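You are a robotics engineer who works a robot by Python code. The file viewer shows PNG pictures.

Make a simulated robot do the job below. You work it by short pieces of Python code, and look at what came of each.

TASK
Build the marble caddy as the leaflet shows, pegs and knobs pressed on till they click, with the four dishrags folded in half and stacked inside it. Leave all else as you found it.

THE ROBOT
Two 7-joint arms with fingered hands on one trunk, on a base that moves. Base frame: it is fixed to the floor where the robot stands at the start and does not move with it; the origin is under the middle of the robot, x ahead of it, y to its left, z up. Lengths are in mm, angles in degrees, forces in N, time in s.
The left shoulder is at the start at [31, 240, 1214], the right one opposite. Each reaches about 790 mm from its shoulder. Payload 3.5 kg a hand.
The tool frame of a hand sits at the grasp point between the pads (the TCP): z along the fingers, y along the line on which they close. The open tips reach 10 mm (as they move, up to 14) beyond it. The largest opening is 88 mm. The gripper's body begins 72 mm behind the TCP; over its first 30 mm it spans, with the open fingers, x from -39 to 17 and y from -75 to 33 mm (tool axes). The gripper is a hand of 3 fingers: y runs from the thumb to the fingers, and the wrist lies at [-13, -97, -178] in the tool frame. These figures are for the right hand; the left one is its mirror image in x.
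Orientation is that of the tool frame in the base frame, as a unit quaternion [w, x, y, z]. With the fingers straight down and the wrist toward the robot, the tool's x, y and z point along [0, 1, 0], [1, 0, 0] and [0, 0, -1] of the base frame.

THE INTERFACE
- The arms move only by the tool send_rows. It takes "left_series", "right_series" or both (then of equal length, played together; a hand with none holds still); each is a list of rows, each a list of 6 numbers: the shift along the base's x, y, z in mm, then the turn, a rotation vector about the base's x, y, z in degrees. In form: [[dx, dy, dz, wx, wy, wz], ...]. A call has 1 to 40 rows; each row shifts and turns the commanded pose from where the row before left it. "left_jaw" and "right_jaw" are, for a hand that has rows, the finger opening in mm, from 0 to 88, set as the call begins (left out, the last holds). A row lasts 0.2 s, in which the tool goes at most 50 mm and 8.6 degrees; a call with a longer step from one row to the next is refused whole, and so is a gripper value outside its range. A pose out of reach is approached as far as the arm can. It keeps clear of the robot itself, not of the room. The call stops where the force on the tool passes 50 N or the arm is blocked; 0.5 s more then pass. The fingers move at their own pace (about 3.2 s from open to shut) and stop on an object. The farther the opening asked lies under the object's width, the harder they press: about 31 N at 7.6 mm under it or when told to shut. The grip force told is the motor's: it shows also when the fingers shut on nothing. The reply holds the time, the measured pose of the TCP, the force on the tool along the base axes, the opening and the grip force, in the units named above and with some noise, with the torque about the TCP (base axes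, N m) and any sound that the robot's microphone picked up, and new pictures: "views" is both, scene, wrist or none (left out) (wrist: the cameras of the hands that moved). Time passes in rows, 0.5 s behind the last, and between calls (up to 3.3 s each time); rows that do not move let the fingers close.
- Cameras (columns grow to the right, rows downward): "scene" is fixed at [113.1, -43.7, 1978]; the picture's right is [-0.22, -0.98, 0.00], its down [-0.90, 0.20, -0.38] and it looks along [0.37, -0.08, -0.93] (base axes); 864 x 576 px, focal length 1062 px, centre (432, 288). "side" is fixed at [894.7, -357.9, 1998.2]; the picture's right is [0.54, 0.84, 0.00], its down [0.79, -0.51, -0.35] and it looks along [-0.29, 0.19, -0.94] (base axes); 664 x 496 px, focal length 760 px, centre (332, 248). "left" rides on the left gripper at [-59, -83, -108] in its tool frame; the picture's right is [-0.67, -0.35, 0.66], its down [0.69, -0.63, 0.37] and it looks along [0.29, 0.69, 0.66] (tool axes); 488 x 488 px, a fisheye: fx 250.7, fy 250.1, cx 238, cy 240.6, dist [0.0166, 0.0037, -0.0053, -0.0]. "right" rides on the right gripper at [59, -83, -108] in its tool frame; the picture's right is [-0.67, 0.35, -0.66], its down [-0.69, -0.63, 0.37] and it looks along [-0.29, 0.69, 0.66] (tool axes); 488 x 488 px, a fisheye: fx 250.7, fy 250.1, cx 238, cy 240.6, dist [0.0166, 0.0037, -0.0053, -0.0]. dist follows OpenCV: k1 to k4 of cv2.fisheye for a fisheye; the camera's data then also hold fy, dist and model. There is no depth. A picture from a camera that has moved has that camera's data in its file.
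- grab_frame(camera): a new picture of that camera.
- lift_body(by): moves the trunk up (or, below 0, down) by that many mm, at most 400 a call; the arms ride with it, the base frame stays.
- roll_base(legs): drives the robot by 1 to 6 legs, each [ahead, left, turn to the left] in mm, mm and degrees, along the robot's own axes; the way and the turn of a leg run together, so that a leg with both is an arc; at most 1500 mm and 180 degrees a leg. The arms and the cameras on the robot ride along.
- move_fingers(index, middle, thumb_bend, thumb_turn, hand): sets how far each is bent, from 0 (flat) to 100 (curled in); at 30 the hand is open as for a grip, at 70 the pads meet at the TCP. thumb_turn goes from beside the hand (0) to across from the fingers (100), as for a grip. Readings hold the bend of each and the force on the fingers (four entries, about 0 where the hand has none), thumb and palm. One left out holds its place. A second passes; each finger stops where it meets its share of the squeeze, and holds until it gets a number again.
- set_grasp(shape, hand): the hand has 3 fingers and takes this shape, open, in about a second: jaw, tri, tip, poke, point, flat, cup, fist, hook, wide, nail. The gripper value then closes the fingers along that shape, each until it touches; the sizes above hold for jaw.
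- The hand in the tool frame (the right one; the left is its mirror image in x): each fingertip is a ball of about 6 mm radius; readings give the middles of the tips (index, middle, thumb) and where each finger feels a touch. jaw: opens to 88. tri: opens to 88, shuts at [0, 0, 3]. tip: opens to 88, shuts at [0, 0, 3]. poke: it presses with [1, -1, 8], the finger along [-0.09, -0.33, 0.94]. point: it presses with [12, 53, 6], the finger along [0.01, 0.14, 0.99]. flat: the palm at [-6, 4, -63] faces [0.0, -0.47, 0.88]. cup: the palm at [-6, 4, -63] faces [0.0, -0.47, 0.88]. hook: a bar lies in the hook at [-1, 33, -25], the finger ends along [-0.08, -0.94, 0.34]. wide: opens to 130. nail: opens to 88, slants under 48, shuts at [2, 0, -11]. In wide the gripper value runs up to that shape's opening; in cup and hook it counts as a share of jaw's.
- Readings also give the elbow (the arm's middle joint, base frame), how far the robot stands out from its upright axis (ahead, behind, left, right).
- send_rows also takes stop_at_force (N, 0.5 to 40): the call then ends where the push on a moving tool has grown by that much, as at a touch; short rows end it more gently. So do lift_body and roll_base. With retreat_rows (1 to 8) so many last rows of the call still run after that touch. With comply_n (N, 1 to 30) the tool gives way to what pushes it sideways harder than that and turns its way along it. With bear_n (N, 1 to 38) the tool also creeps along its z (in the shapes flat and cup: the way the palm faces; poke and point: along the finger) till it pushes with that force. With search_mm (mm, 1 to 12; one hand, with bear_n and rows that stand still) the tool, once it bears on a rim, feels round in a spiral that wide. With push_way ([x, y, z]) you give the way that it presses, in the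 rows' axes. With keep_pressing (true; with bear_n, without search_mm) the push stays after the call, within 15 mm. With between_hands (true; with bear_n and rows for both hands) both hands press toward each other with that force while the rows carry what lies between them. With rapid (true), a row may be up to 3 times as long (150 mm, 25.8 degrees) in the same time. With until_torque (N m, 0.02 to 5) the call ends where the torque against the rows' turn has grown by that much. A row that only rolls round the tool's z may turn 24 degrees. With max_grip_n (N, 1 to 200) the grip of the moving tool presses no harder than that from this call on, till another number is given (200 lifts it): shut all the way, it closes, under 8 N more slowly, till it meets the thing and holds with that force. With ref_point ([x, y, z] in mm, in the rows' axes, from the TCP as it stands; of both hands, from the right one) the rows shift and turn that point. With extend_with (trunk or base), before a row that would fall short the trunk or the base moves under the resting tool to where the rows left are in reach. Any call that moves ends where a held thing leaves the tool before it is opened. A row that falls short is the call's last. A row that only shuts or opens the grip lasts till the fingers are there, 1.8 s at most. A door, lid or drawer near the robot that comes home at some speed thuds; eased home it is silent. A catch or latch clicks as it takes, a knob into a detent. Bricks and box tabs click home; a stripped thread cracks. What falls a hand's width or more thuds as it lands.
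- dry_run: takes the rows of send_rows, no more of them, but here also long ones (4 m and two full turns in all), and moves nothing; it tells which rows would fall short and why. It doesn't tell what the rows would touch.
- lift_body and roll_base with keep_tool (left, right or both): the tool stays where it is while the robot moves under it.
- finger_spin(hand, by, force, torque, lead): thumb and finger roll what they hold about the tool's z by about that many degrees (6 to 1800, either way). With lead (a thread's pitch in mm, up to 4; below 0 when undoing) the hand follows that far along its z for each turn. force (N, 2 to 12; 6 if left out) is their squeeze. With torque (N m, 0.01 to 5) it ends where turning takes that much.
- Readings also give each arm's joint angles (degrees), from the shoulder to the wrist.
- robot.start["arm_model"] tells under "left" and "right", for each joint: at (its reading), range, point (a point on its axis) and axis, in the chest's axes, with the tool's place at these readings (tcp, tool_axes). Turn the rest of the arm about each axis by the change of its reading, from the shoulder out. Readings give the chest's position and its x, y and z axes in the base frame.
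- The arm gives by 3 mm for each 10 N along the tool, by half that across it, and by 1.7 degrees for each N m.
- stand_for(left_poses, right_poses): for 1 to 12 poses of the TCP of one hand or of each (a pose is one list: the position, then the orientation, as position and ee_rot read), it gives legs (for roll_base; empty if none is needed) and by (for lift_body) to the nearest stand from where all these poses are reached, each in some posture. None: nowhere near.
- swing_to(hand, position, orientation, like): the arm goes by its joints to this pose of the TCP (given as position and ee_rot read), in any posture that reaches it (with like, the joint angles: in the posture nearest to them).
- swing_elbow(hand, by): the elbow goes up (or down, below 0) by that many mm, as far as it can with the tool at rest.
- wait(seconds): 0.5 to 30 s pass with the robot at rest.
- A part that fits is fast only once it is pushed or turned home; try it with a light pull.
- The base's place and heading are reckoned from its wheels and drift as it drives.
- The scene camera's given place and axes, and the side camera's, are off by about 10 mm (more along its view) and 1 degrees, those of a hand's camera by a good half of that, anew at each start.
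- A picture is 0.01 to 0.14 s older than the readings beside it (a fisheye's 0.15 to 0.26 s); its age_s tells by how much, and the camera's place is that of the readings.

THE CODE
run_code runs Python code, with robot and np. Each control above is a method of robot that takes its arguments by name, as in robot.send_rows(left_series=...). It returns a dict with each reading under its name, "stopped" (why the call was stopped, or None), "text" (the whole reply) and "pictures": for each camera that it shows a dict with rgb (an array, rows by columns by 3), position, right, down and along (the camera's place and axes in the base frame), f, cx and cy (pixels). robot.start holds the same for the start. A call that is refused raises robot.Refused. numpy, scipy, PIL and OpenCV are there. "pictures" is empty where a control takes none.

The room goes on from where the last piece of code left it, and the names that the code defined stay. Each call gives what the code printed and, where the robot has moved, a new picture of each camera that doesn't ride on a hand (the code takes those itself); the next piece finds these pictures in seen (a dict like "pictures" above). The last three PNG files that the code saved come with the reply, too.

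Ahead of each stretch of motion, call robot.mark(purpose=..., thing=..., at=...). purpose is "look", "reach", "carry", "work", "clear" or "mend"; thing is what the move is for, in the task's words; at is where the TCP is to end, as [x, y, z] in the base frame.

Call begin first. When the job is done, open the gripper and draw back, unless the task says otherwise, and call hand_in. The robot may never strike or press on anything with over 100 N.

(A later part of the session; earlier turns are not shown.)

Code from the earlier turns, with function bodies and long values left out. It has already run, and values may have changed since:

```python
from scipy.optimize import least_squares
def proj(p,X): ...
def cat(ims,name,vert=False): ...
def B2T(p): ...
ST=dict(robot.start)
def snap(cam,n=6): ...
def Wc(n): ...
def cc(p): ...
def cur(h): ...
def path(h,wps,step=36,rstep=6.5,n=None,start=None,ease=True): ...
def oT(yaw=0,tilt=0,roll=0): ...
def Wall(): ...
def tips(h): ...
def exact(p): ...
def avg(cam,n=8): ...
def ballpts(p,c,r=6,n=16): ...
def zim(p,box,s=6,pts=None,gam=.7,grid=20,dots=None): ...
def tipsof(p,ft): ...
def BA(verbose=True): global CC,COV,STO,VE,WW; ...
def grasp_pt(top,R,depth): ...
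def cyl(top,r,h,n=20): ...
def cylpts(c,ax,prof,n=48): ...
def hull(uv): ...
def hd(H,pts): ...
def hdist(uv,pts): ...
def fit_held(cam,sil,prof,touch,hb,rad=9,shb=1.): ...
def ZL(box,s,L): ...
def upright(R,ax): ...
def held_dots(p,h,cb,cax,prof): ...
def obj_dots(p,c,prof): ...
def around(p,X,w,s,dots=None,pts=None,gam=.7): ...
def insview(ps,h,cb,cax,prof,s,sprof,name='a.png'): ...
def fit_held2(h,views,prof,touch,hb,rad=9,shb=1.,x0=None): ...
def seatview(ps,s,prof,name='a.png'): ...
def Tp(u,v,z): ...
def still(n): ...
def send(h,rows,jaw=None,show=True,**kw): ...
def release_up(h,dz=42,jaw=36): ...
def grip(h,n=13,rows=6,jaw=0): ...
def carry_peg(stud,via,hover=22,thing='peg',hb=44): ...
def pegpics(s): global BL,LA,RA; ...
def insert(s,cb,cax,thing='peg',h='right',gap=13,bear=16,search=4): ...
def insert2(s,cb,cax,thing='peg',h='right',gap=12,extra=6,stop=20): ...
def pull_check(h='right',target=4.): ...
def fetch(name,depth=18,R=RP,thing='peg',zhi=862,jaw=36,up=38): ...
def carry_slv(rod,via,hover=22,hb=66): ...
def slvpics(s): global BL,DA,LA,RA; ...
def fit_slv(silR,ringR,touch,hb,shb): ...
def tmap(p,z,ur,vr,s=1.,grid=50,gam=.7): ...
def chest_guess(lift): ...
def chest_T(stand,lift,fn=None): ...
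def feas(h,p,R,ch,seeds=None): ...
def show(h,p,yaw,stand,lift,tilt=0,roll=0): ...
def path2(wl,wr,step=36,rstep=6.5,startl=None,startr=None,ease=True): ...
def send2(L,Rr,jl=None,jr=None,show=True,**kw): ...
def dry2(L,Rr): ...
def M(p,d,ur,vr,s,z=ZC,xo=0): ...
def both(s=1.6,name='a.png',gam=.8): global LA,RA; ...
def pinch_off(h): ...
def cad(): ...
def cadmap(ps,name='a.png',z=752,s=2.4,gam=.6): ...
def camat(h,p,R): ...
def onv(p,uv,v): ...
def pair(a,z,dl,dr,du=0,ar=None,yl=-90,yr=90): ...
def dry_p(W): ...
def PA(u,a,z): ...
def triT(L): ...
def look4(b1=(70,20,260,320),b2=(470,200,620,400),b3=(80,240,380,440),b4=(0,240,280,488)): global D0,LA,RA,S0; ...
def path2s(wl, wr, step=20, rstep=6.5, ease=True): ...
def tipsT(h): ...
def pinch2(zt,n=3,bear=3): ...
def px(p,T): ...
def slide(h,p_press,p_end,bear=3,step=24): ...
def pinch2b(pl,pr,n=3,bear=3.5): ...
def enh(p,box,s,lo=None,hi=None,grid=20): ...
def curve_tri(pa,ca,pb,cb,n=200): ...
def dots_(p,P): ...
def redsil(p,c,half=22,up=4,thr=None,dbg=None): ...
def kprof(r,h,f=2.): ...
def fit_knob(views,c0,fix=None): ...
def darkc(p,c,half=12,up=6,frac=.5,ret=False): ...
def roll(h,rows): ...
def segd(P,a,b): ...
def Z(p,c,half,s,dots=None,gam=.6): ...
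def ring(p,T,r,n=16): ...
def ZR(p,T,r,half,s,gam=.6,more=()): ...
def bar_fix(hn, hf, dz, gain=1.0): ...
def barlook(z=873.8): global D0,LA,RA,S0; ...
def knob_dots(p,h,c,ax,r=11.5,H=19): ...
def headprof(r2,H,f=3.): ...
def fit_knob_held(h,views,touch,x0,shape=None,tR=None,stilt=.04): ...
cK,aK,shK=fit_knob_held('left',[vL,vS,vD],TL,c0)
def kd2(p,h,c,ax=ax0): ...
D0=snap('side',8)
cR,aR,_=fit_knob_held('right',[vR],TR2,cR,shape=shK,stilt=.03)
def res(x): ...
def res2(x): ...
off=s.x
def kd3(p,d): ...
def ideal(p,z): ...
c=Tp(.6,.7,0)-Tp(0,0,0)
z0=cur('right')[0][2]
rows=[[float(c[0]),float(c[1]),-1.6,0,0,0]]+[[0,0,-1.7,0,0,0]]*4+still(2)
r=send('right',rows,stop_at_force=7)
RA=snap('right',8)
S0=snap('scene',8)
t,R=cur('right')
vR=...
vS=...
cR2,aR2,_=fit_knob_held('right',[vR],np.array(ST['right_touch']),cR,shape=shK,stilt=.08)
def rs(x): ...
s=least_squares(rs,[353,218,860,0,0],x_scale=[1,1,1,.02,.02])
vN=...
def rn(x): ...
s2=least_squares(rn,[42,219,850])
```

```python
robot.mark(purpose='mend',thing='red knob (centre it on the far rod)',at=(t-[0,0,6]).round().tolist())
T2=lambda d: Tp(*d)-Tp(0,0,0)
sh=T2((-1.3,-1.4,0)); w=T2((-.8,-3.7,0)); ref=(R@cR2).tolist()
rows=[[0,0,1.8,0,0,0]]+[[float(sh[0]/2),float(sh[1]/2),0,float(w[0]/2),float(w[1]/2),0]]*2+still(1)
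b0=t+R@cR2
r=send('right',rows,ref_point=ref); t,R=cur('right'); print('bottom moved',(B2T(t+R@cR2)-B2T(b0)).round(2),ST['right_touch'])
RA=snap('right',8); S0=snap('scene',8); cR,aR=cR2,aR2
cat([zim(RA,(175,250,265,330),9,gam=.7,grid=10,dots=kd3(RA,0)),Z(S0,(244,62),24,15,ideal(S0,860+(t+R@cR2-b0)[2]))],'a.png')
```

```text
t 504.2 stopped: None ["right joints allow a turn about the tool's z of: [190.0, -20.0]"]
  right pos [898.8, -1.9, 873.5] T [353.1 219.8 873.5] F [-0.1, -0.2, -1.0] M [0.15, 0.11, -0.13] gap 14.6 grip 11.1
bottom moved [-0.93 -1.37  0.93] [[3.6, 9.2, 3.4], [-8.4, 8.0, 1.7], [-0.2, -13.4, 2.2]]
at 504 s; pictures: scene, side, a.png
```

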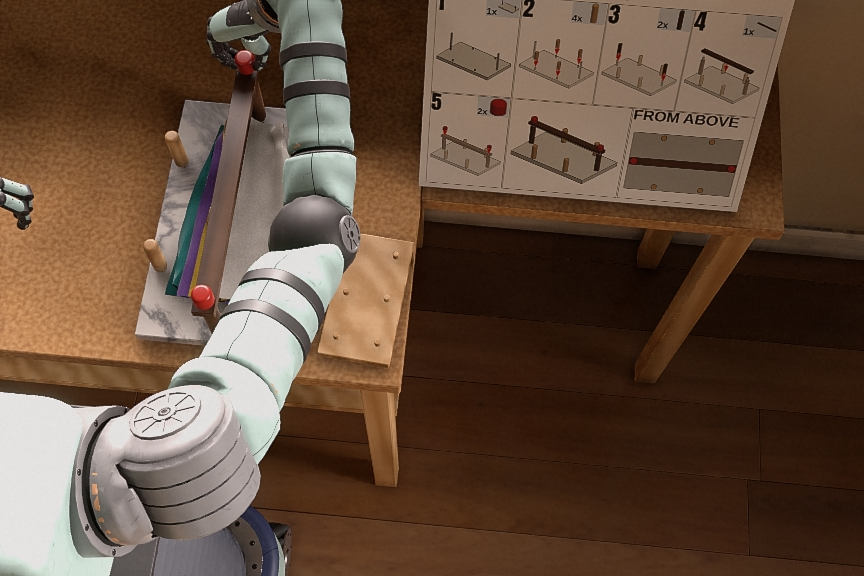

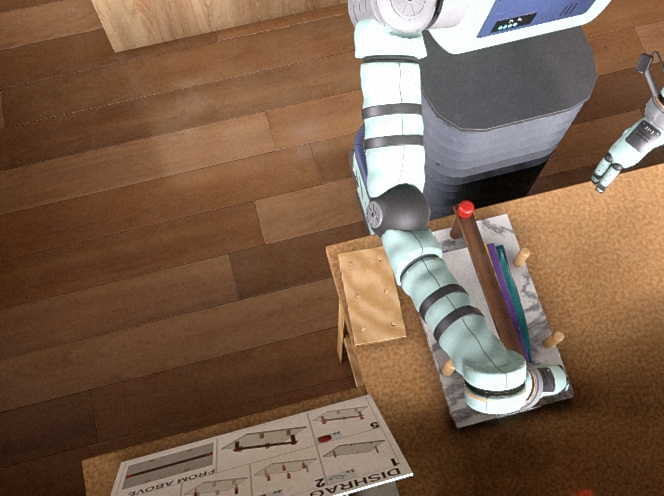

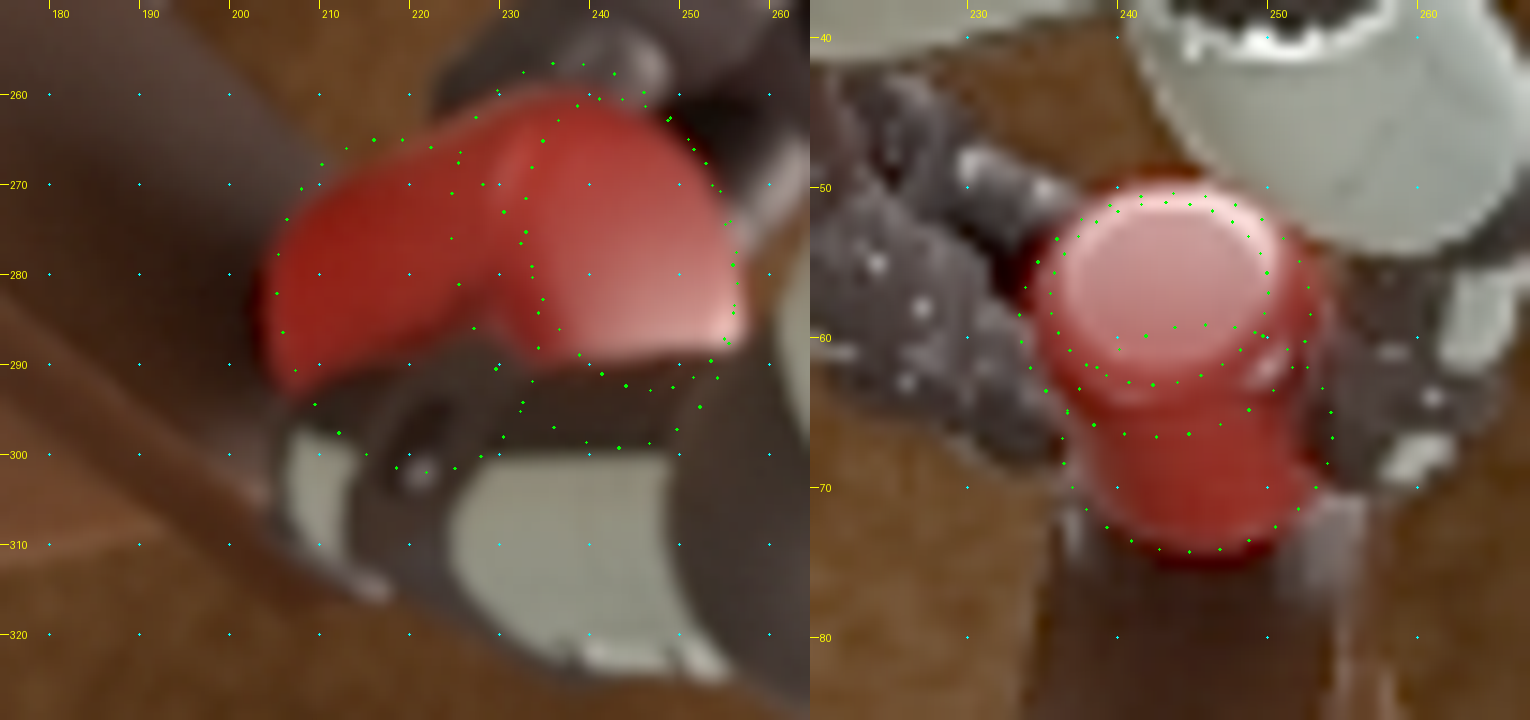

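```python
robot.mark(purpose='work',thing='red knob (far rod)',at=(t-[0,0,12]).round().tolist())
c=T2((0,.3,0)); z0=cur('right')[0][2]
rows=[[float(c[0]),float(c[1]),-1.2,0,0,0]]+[[0,0,-1.3,0,0,0]]*4+still(2)
r=send('right',rows,stop_at_force=7); t,R=cur('right'); print('went',(t[2]-z0).round(2),'knob bottom',B2T(t+R@cR).round(1),ST['right_touch'],r.get('right_mean force'))
RA=snap('right',5); S0=snap('scene',5)
cat([zim(RA,(175,250,265,330),9,gam=.7,grid=10,dots=kd3(RA,0)),Z(S0,(244,62),24,15,ideal(S0,861.5+t[2]-z0))],'a.png')
```

```text
t 505.7 stopped: None ["right joints allow a turn about the tool's z of: [190.0, -20.0]"]
  right pos [898.8, -1.3, 867.9] T [353.  220.4 867.9] F [-2.5, -0.4, 0.2] M [0.1, 0.0, -0.04] gap 13.9 grip 14.6
went -5.6 knob bottom [353.7 219.6 857.6] [[4.2, 8.1, 3.1], [-7.1, 8.7, 3.1], [-1.2, -12.4, 2.2]] [-2.79, -0.28, 0.4]
at 506 s; pictures: scene, side, a.png
```

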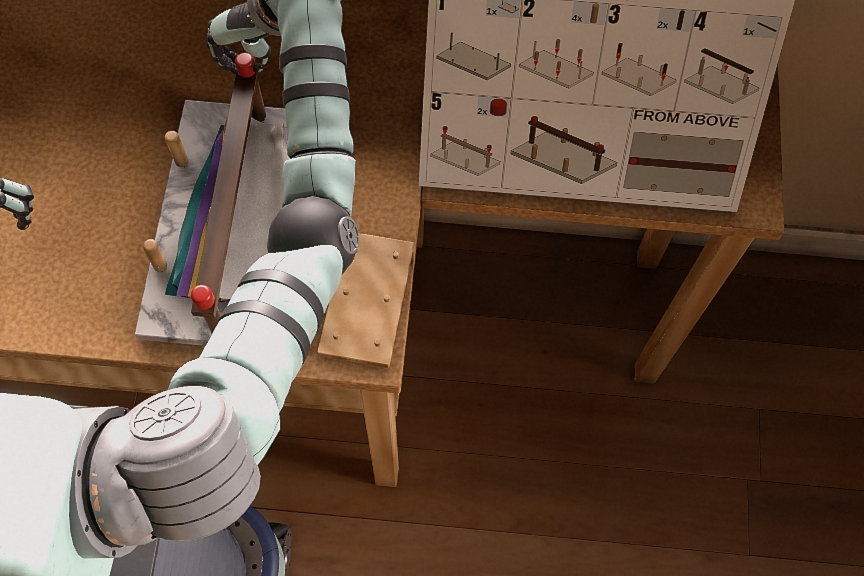

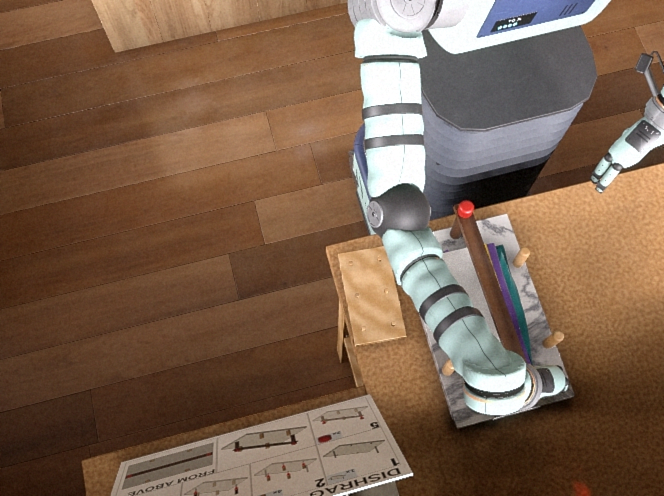

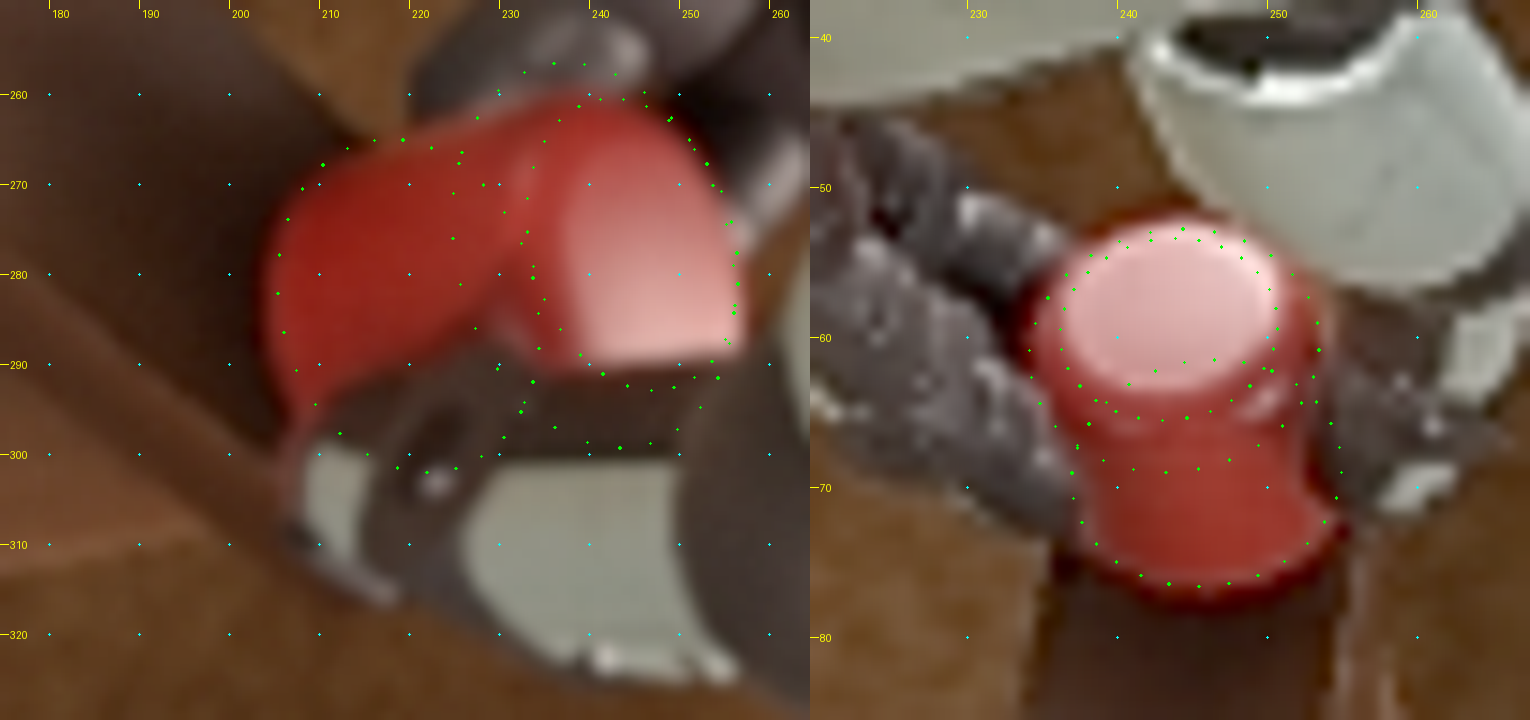

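```python
z0=cur('right')[0][2]
r=send('right',[[-.6,0,-1.8,0,0,0]]+[[0,0,-1.8,0,0,0]]*5+still(1),stop_at_force=20)
t,R=cur('right'); print('went',(t[2]-z0).round(2),'knob bottom',B2T(t+R@cR).round(1),ST['right_touch'],ST['right_finger forces'])
print([l for l in r['text'].split('\n') if 'heard' in l or 'sound' in l])
RA=snap('right',5); S0=snap('scene',5)
cat([zim(RA,(175,250,265,330),9,gam=.7,grid=10,dots=kd3(RA,0)),Z(S0,(244,62),24,15,ideal(S0,850.3))],'a.png')
```

```text
t 507.3 stopped: None ["right joints allow a turn about the tool's z of: [190.0, -20.0]"]
  right pos [898.3, -1.1, 862.8] T [352.4 220.4 862.8] F [-1.5, -1.1, 12.6] M [0.09, -0.1, -0.13] gap 14.3 grip 15.0
went -5.1 knob bottom [353.2 219.7 852.5] [[5.2, 8.1, 3.1], [-7.7, 8.3, 2.6], [-0.8, -13.3, 3.0]] [9.7, 6.4, 0.0, 0.0, 16.7, 0.0]
[]
at 507 s; pictures: scene, side, a.png
```

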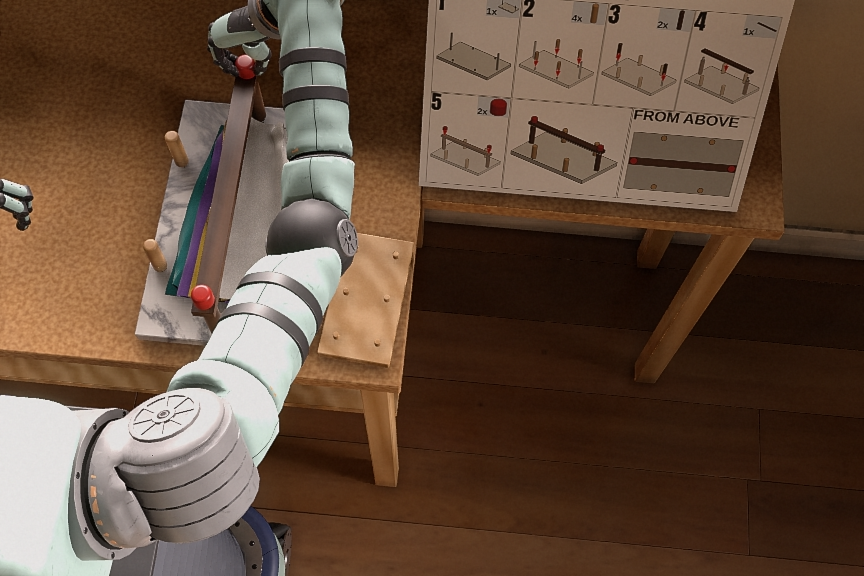

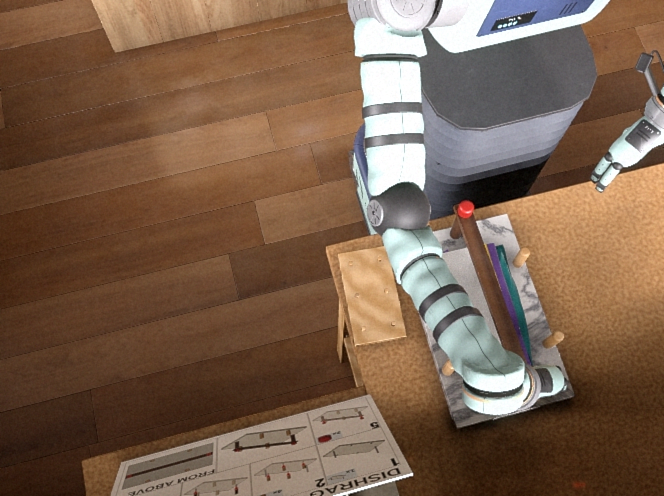

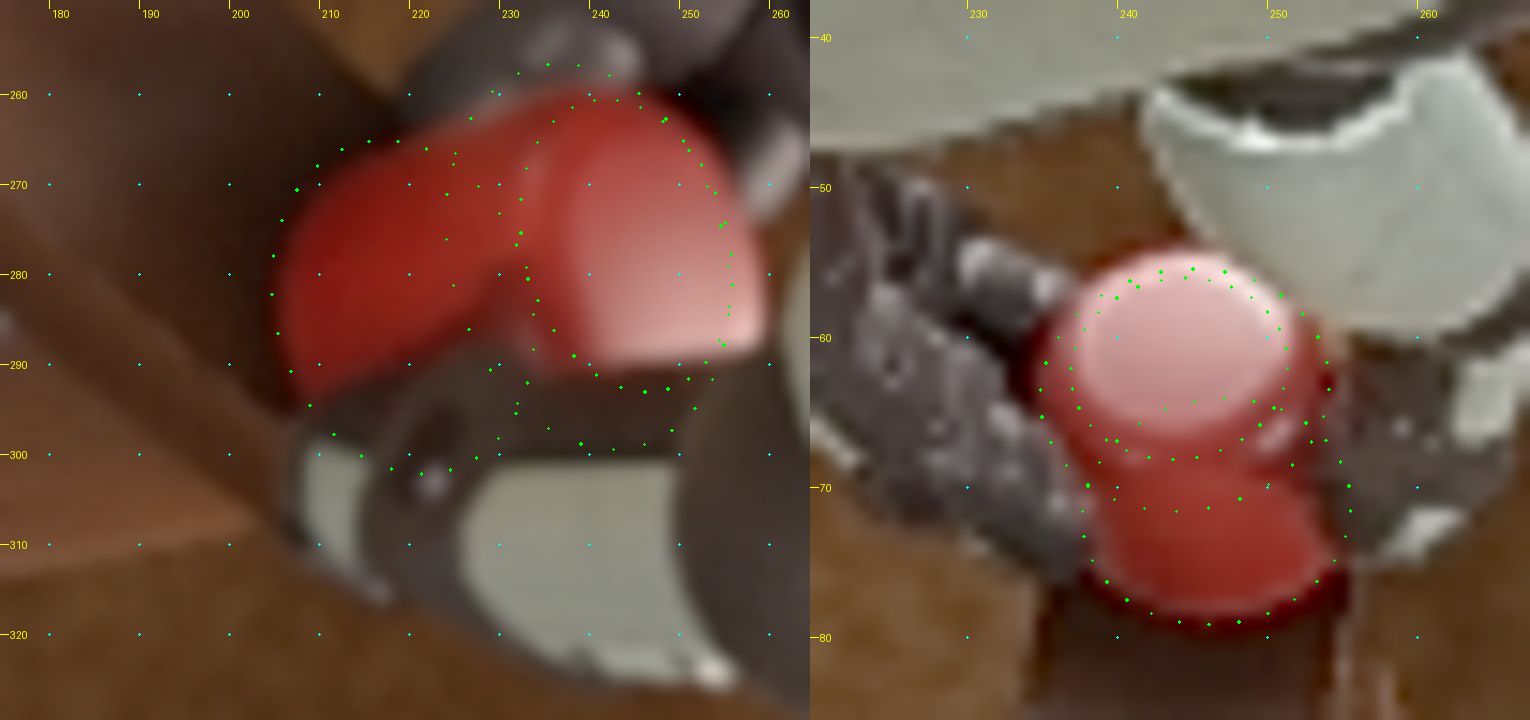

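```python
z0=cur('right')[0][2]
r=send('right',[[0,0,-1.0,0,0,0]]*3+still(1),stop_at_force=12)
t,R=cur('right'); print('went',(t[2]-z0).round(2),'knob bottom',B2T(t+R@cR).round(1),ST['right_touch'],ST['right_finger forces'])
print([l for l in r['text'].split('\n') if 'heard' in l or 'sound' in l])
RA=snap('right',5); S0=snap('scene',5)
cat([zim(RA,(175,250,265,330),9,gam=.7,grid=10,dots=kd3(RA,0)),Z(S0,(244,62),24,15,ideal(S0,850.3))],'a.png')
```

```text
t 508.3 stopped: None ["right joints allow a turn about the tool's z of: [190.0, -20.0]"]
  right pos [897.9, -0.6, 861.8] T [351.9 220.8 861.8] F [-2.1, 0.3, 16.9] M [0.09, -0.04, -0.1] gap 14.6 grip 14.8
went -1.0 knob bottom [352.7 220.  851.5] [[4.9, 8.1, 5.3], [-8.5, 7.7, 2.2], [-0.5, -12.7, 3.2]] [14.3, 6.2, 0.0, 0.0, 16.7, 0.0]
[]
at 508 s; pictures: scene, side, a.png
```

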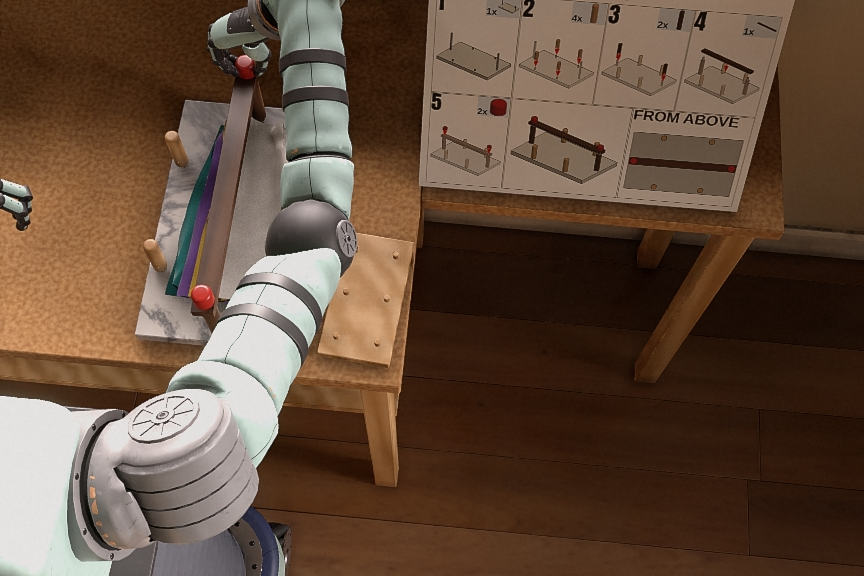

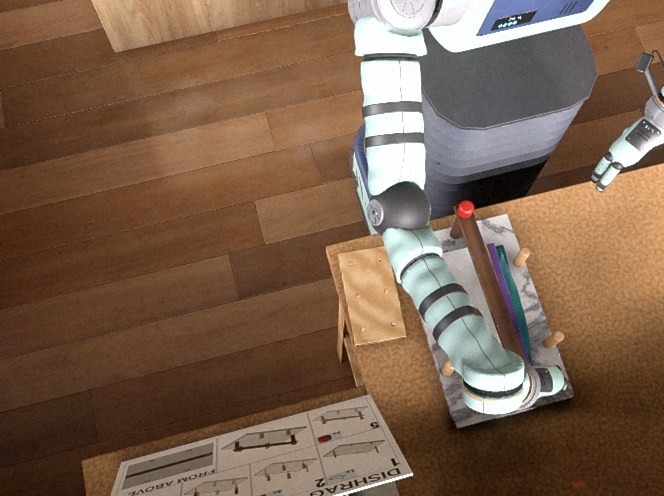

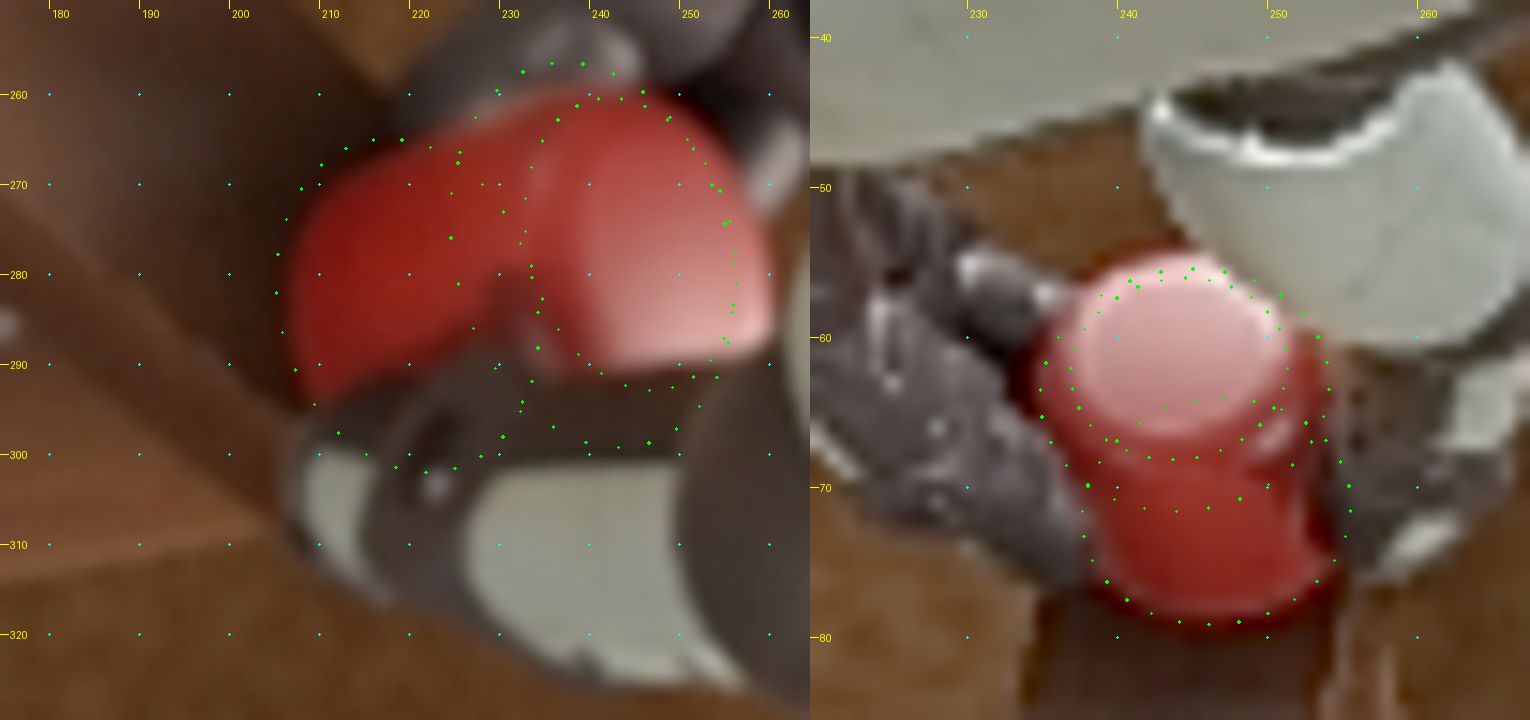

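```python
robot.mark(purpose='mend',thing='red knob (grip higher to press harder)',at=(t+[0,0,5]).round().tolist())
z0=cur('right')[0][2]
r=send('right',[[0,0,3.7,0,0,0]]*2,show=False); print('unloaded',ST['right_contact_force'],(cur('right')[0][2]-z0).round(1))
r=send('right',still(1)+[[0,0,2.0,0,0,0]]*2,24,show=False); print('open',ST['right_contact_force'],(cur('right')[0][2]-z0).round(1),r['stopped'])
RA=snap('right',5); S0=snap('scene',5); t,R=cur('right')
cat([zim(RA,(175,250,265,330),9,gam=.7,grid=10,dots=ideal(RA,852)),Z(S0,(244,62),24,15,ideal(S0,850.3))],'a.png')
print(tipsT('right'))
```

```text
unloaded [-2.3, 0.5, 5.0] 1.4
open [0.8, -2.0, -0.2] 2.8 None
[[349.6 237.9 860.1]
 [363.8 235.9 862.3]
 [351.8 200.6 861.8]]
at 512 s; pictures: scene, side, a.png
```

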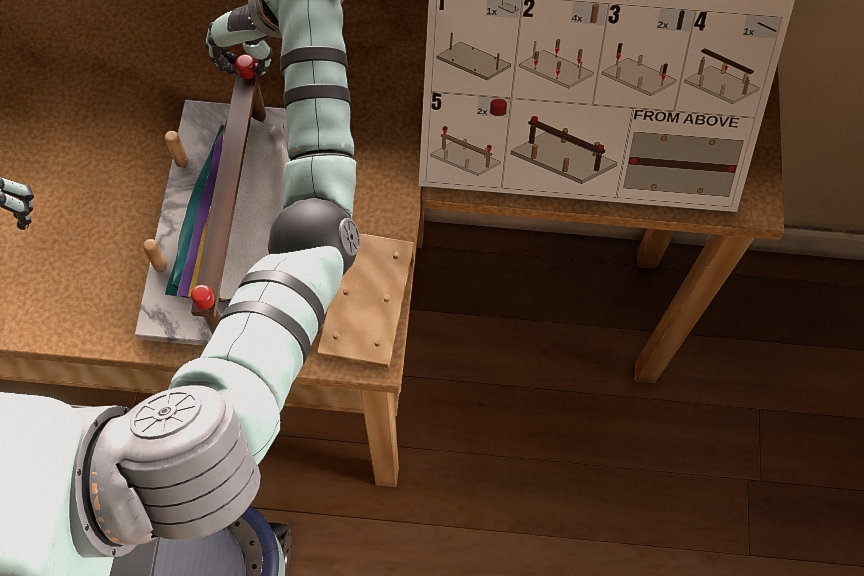

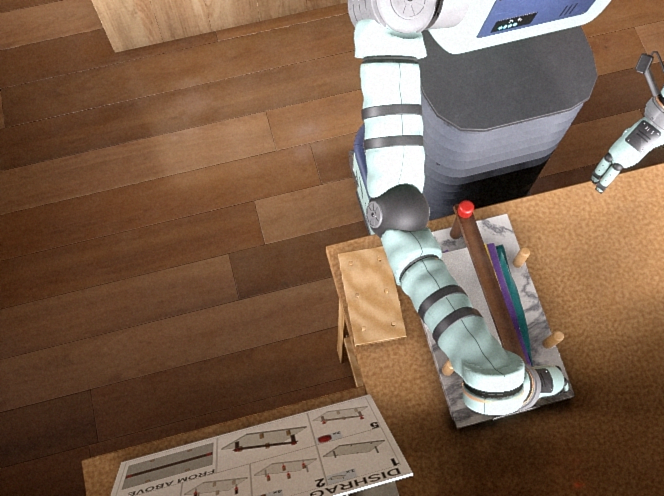

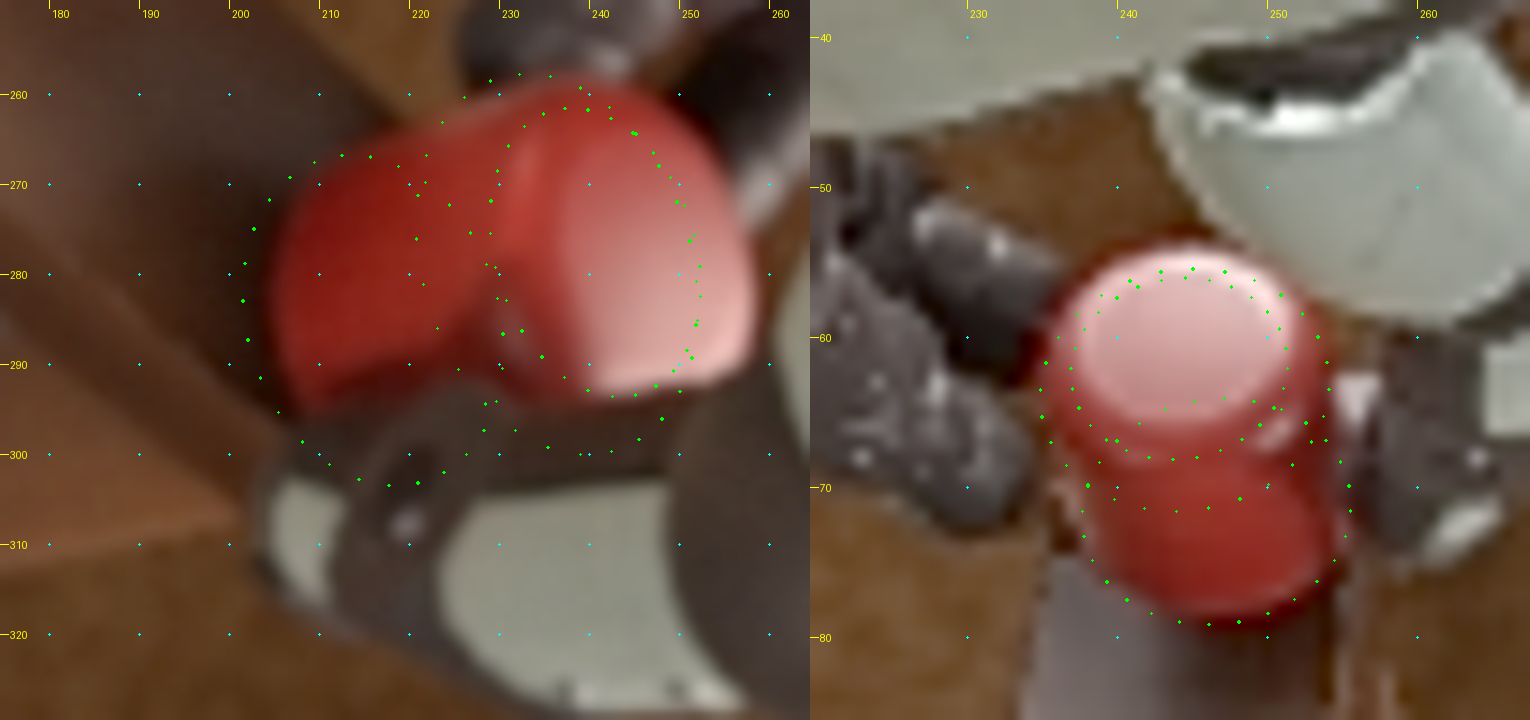

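```python
r=send('right',[[0,0,4.2,0,0,0]]+still(4),0,max_grip_n=28); print(ST['right_touch'],ST['right_finger forces'])
robot.mark(purpose='work',thing='red knob (press till it clicks)',at=(cur('right')[0]-[0,0,3]).round().tolist())
z0=cur('right')[0][2]
r=send('right',[[0,0,-2.2,0,0,0]]*7+still(1),stop_at_force=27)
t,R=cur('right'); print('went',(t[2]-z0).round(2),ST['right_touch'],ST['right_finger forces'])
print([l for l in r['text'].split('\n') if 'heard' in l or 'sound' in l])
RA=snap('right',5); S0=snap('scene',5)
cat([zim(RA,(175,250,265,330),9,gam=.7,grid=10),Z(S0,(244,62),24,15,ideal(S0,850.3))],'a.png')
```

```text
t 512.8 stopped: None ["right joints allow a turn about the tool's z of: [190.0, -20.0]"]
  right pos [897.9, -2.1, 868.9] T [352.4 219.3 868.9] F [0.4, -1.1, -0.6] M [0.11, 0.04, 0.02] gap 12.9 grip 27.7
[[5.3, 10.8, 3.1], [-6.8, 10.1, 3.5], [-0.2, -10.4, 2.1]] [16.6, 10.9, 0.0, 0.0, 27.5, 0.0]
t 514.7 stopped: None ["right joints allow a turn about the tool's z of: [190.0, -20.0]", 'heard: snap']
  right pos [896.7, -1.3, 862.0] T [351.  219.7 862. ] F [-5.3, -1.9, 17.7] M [0.2, 0.15, 0.05] gap 13.3 grip 28.0
went -6.9 [[2.4, 8.9, 3.5], [-7.5, 9.7, 1.4], [0.2, -11.7, 1.8]] [21.9, 10.3, 0.0, 0.0, 31.0, 0.0]
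['heard: snap']
at 515 s; pictures: scene, side, a.png
```

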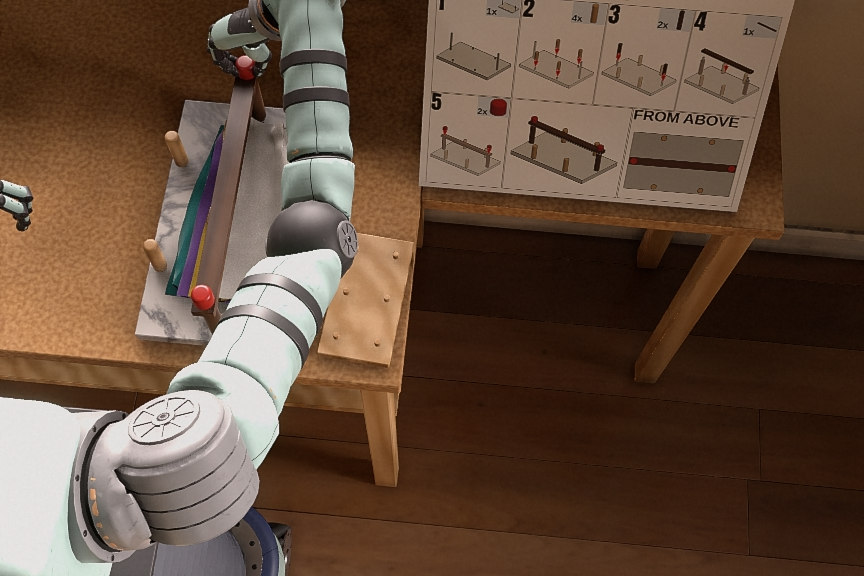

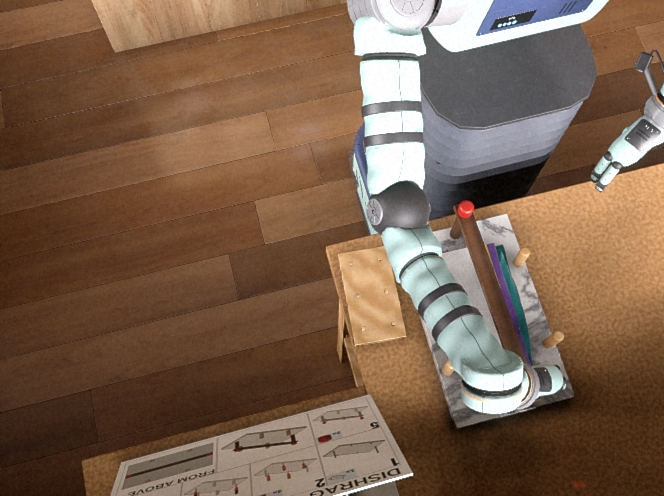

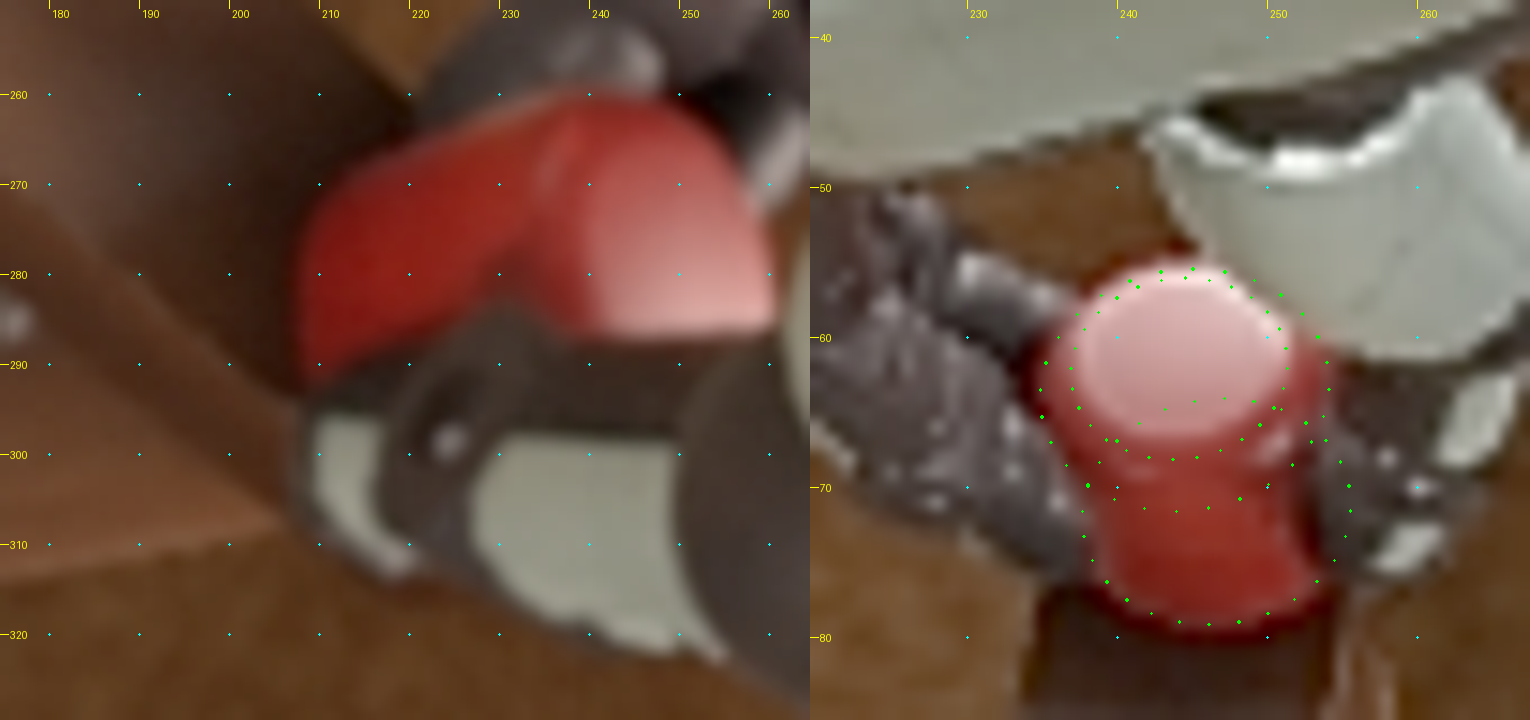

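```python
f=pull_check('right',target=7.5)
print(ST['right_touch'],ST['right_finger forces'],B2T(cur('right')[0]).round(1))
RA=snap('right',5); S0=snap('scene',5)
cat([zim(RA,(175,250,265,330),9,gam=.7,grid=10),Z(S0,(244,62),24,15,ideal(S0,850.3))],'a.png')
```

```text
pull: rose 1.6 of 11.8 force 17.7 -> [-4.94, 0.44, -0.72] None
[[3.3, 8.6, 3.0], [-7.0, 10.4, 1.9], [-0.6, -12.1, 1.4]] [20.8, 9.4, 0.1, 0.0, 27.6, 0.0] [351.6 219.5 863.6]
at 516 s; pictures: scene, side, a.png
```

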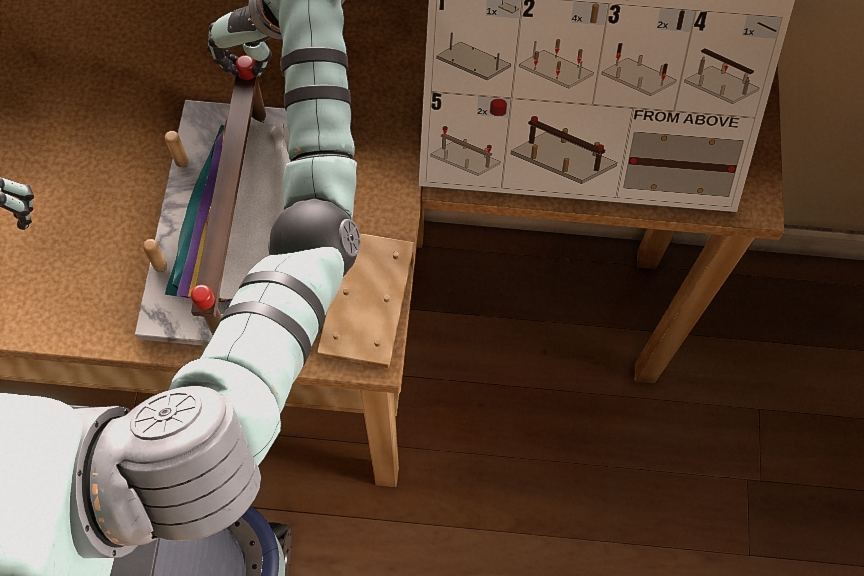

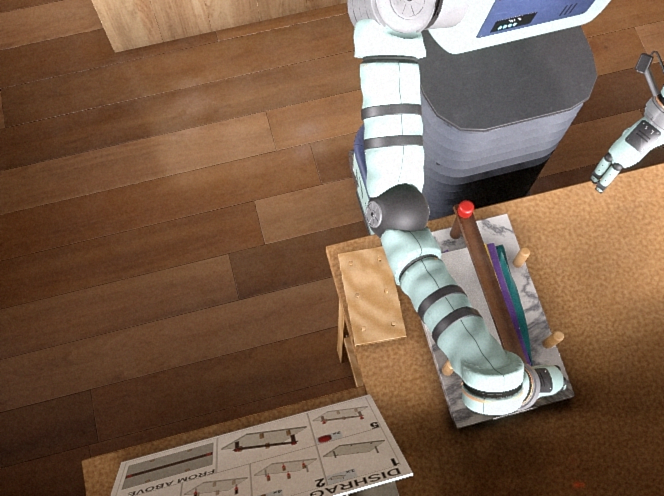

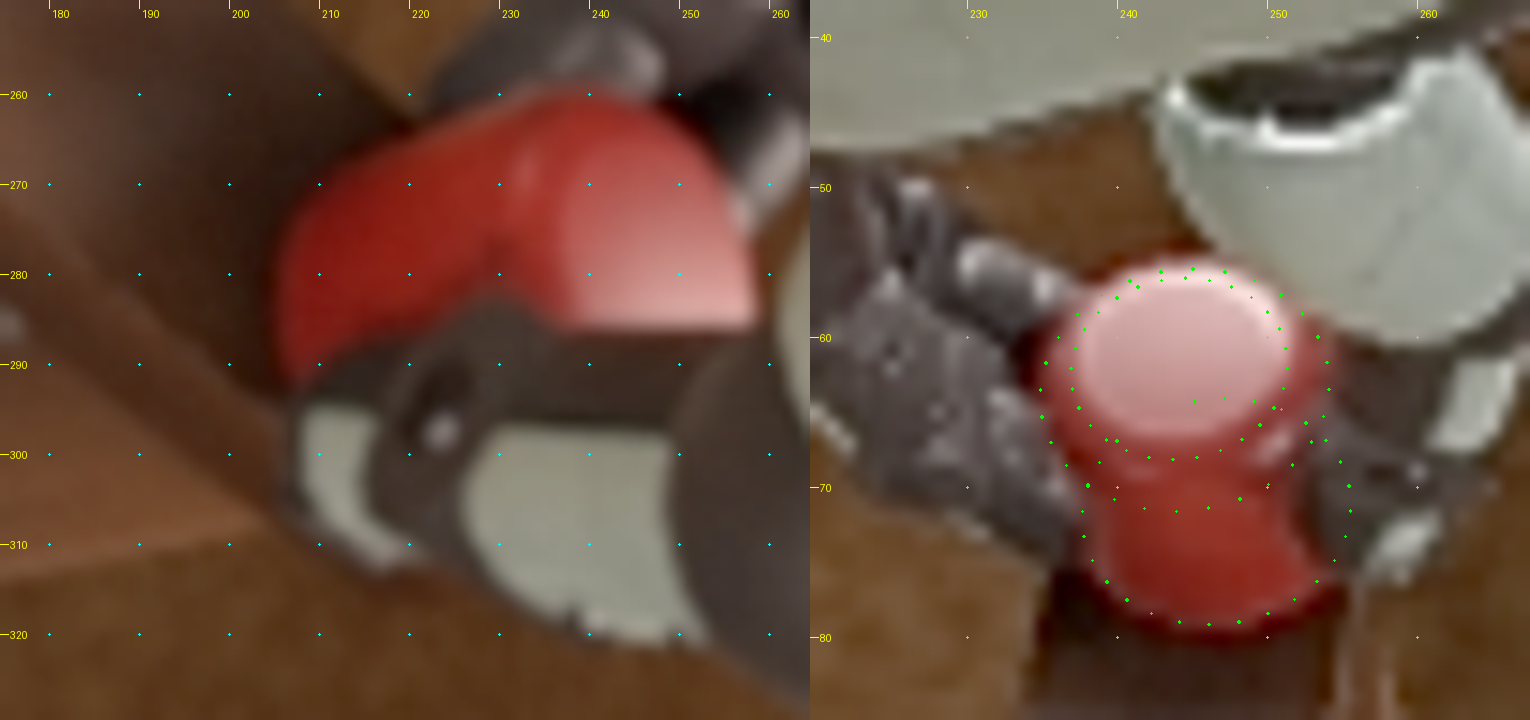

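```python
z0=cur('right')[0][2]
r=send('right',[[-.5,0,1.6,0,0,0]]*2+still(2)); print('rose',(cur('right')[0][2]-z0).round(1),r.get('right_mean force'))
S0=snap('scene',5); RA=snap('right',5)
cat([zim(RA,(175,250,265,330),9,gam=.7,grid=10),Z(S0,(244,62),24,15,ideal(S0,850.3))],'a.png')
```

```text
t 516.7 stopped: None ["right joints allow a turn about the tool's z of: [190.0, -20.0]"]
  right pos [896.9, -1.8, 863.9] T [351.3 219.3 863.9] F [0.4, 0.7, -3.5] M [0.13, 0.1, 0.01] gap 12.2 grip 28.2
rose 0.3 [-0.59, 0.82, -3.08]
at 517 s; pictures: scene, side, a.png
```

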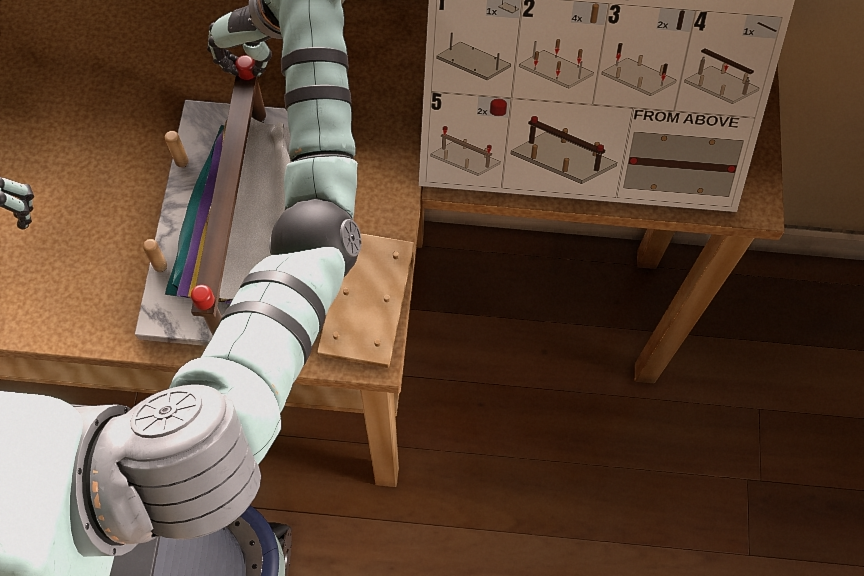

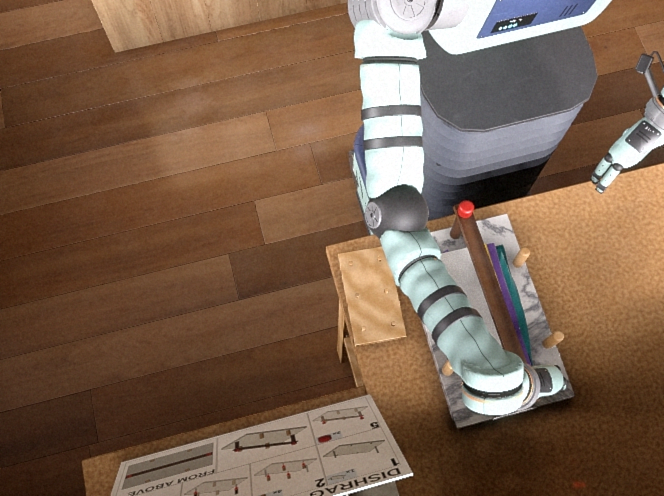

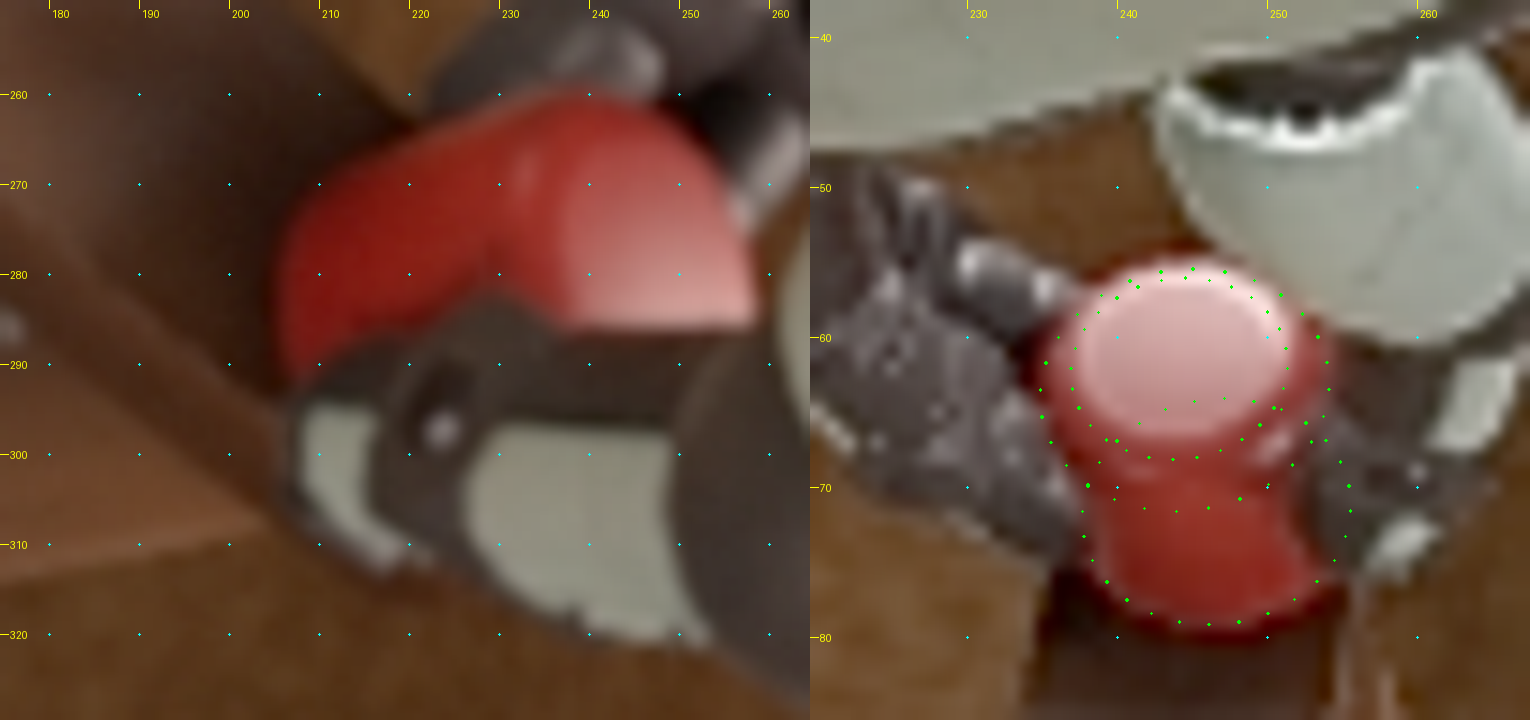

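```python
p0,R0=cur('right')
rows=[[0,0,-1.5,0,0,0]]+still(2)+path('right',[(p0+[0,0,38],R0),(Tp(275,160,945),oT(75)),(Tp(130,70,960),oT(55))],28,6)
d=robot.dry_run(right_series=rows)['text']; print(d[:120])
if 'every row' in d:
    robot.mark(purpose='clear',thing='marble caddy',at=Tp(130,70,960).round().tolist())
    r=send('right',rows,44); print(B2T(ST['right_elbow']).round())
    look4(b1=(110,30,430,370),b2=(380,180,620,450),b3=(160,40,488,320),b4=(0,0,330,330))
    cat([tmap(S0,775,(10,380),(95,335),2.3),tmap(D0,775,(10,380),(95,335),2.3)],'c.png')
```

```text
every row is in reach
right fingertips at the last pose, as now bent (base frame): [[647.0, -63.0, 960.0], [656.0, -73.0
t 521.2 stopped: None ["right joints allow a turn about the tool's z of: [100.0, -60.0]"]
  right pos [640.4, -74.6, 962.5] T [130.6  69.6 962.5] F [0.6, -0.7, 0.7] M [-0.01, 0.17, -0.12] gap 44.2 grip 0.0
[-125. -112.  967.]
at 521 s; pictures: scene, side, a.png, b.png, c.png
```

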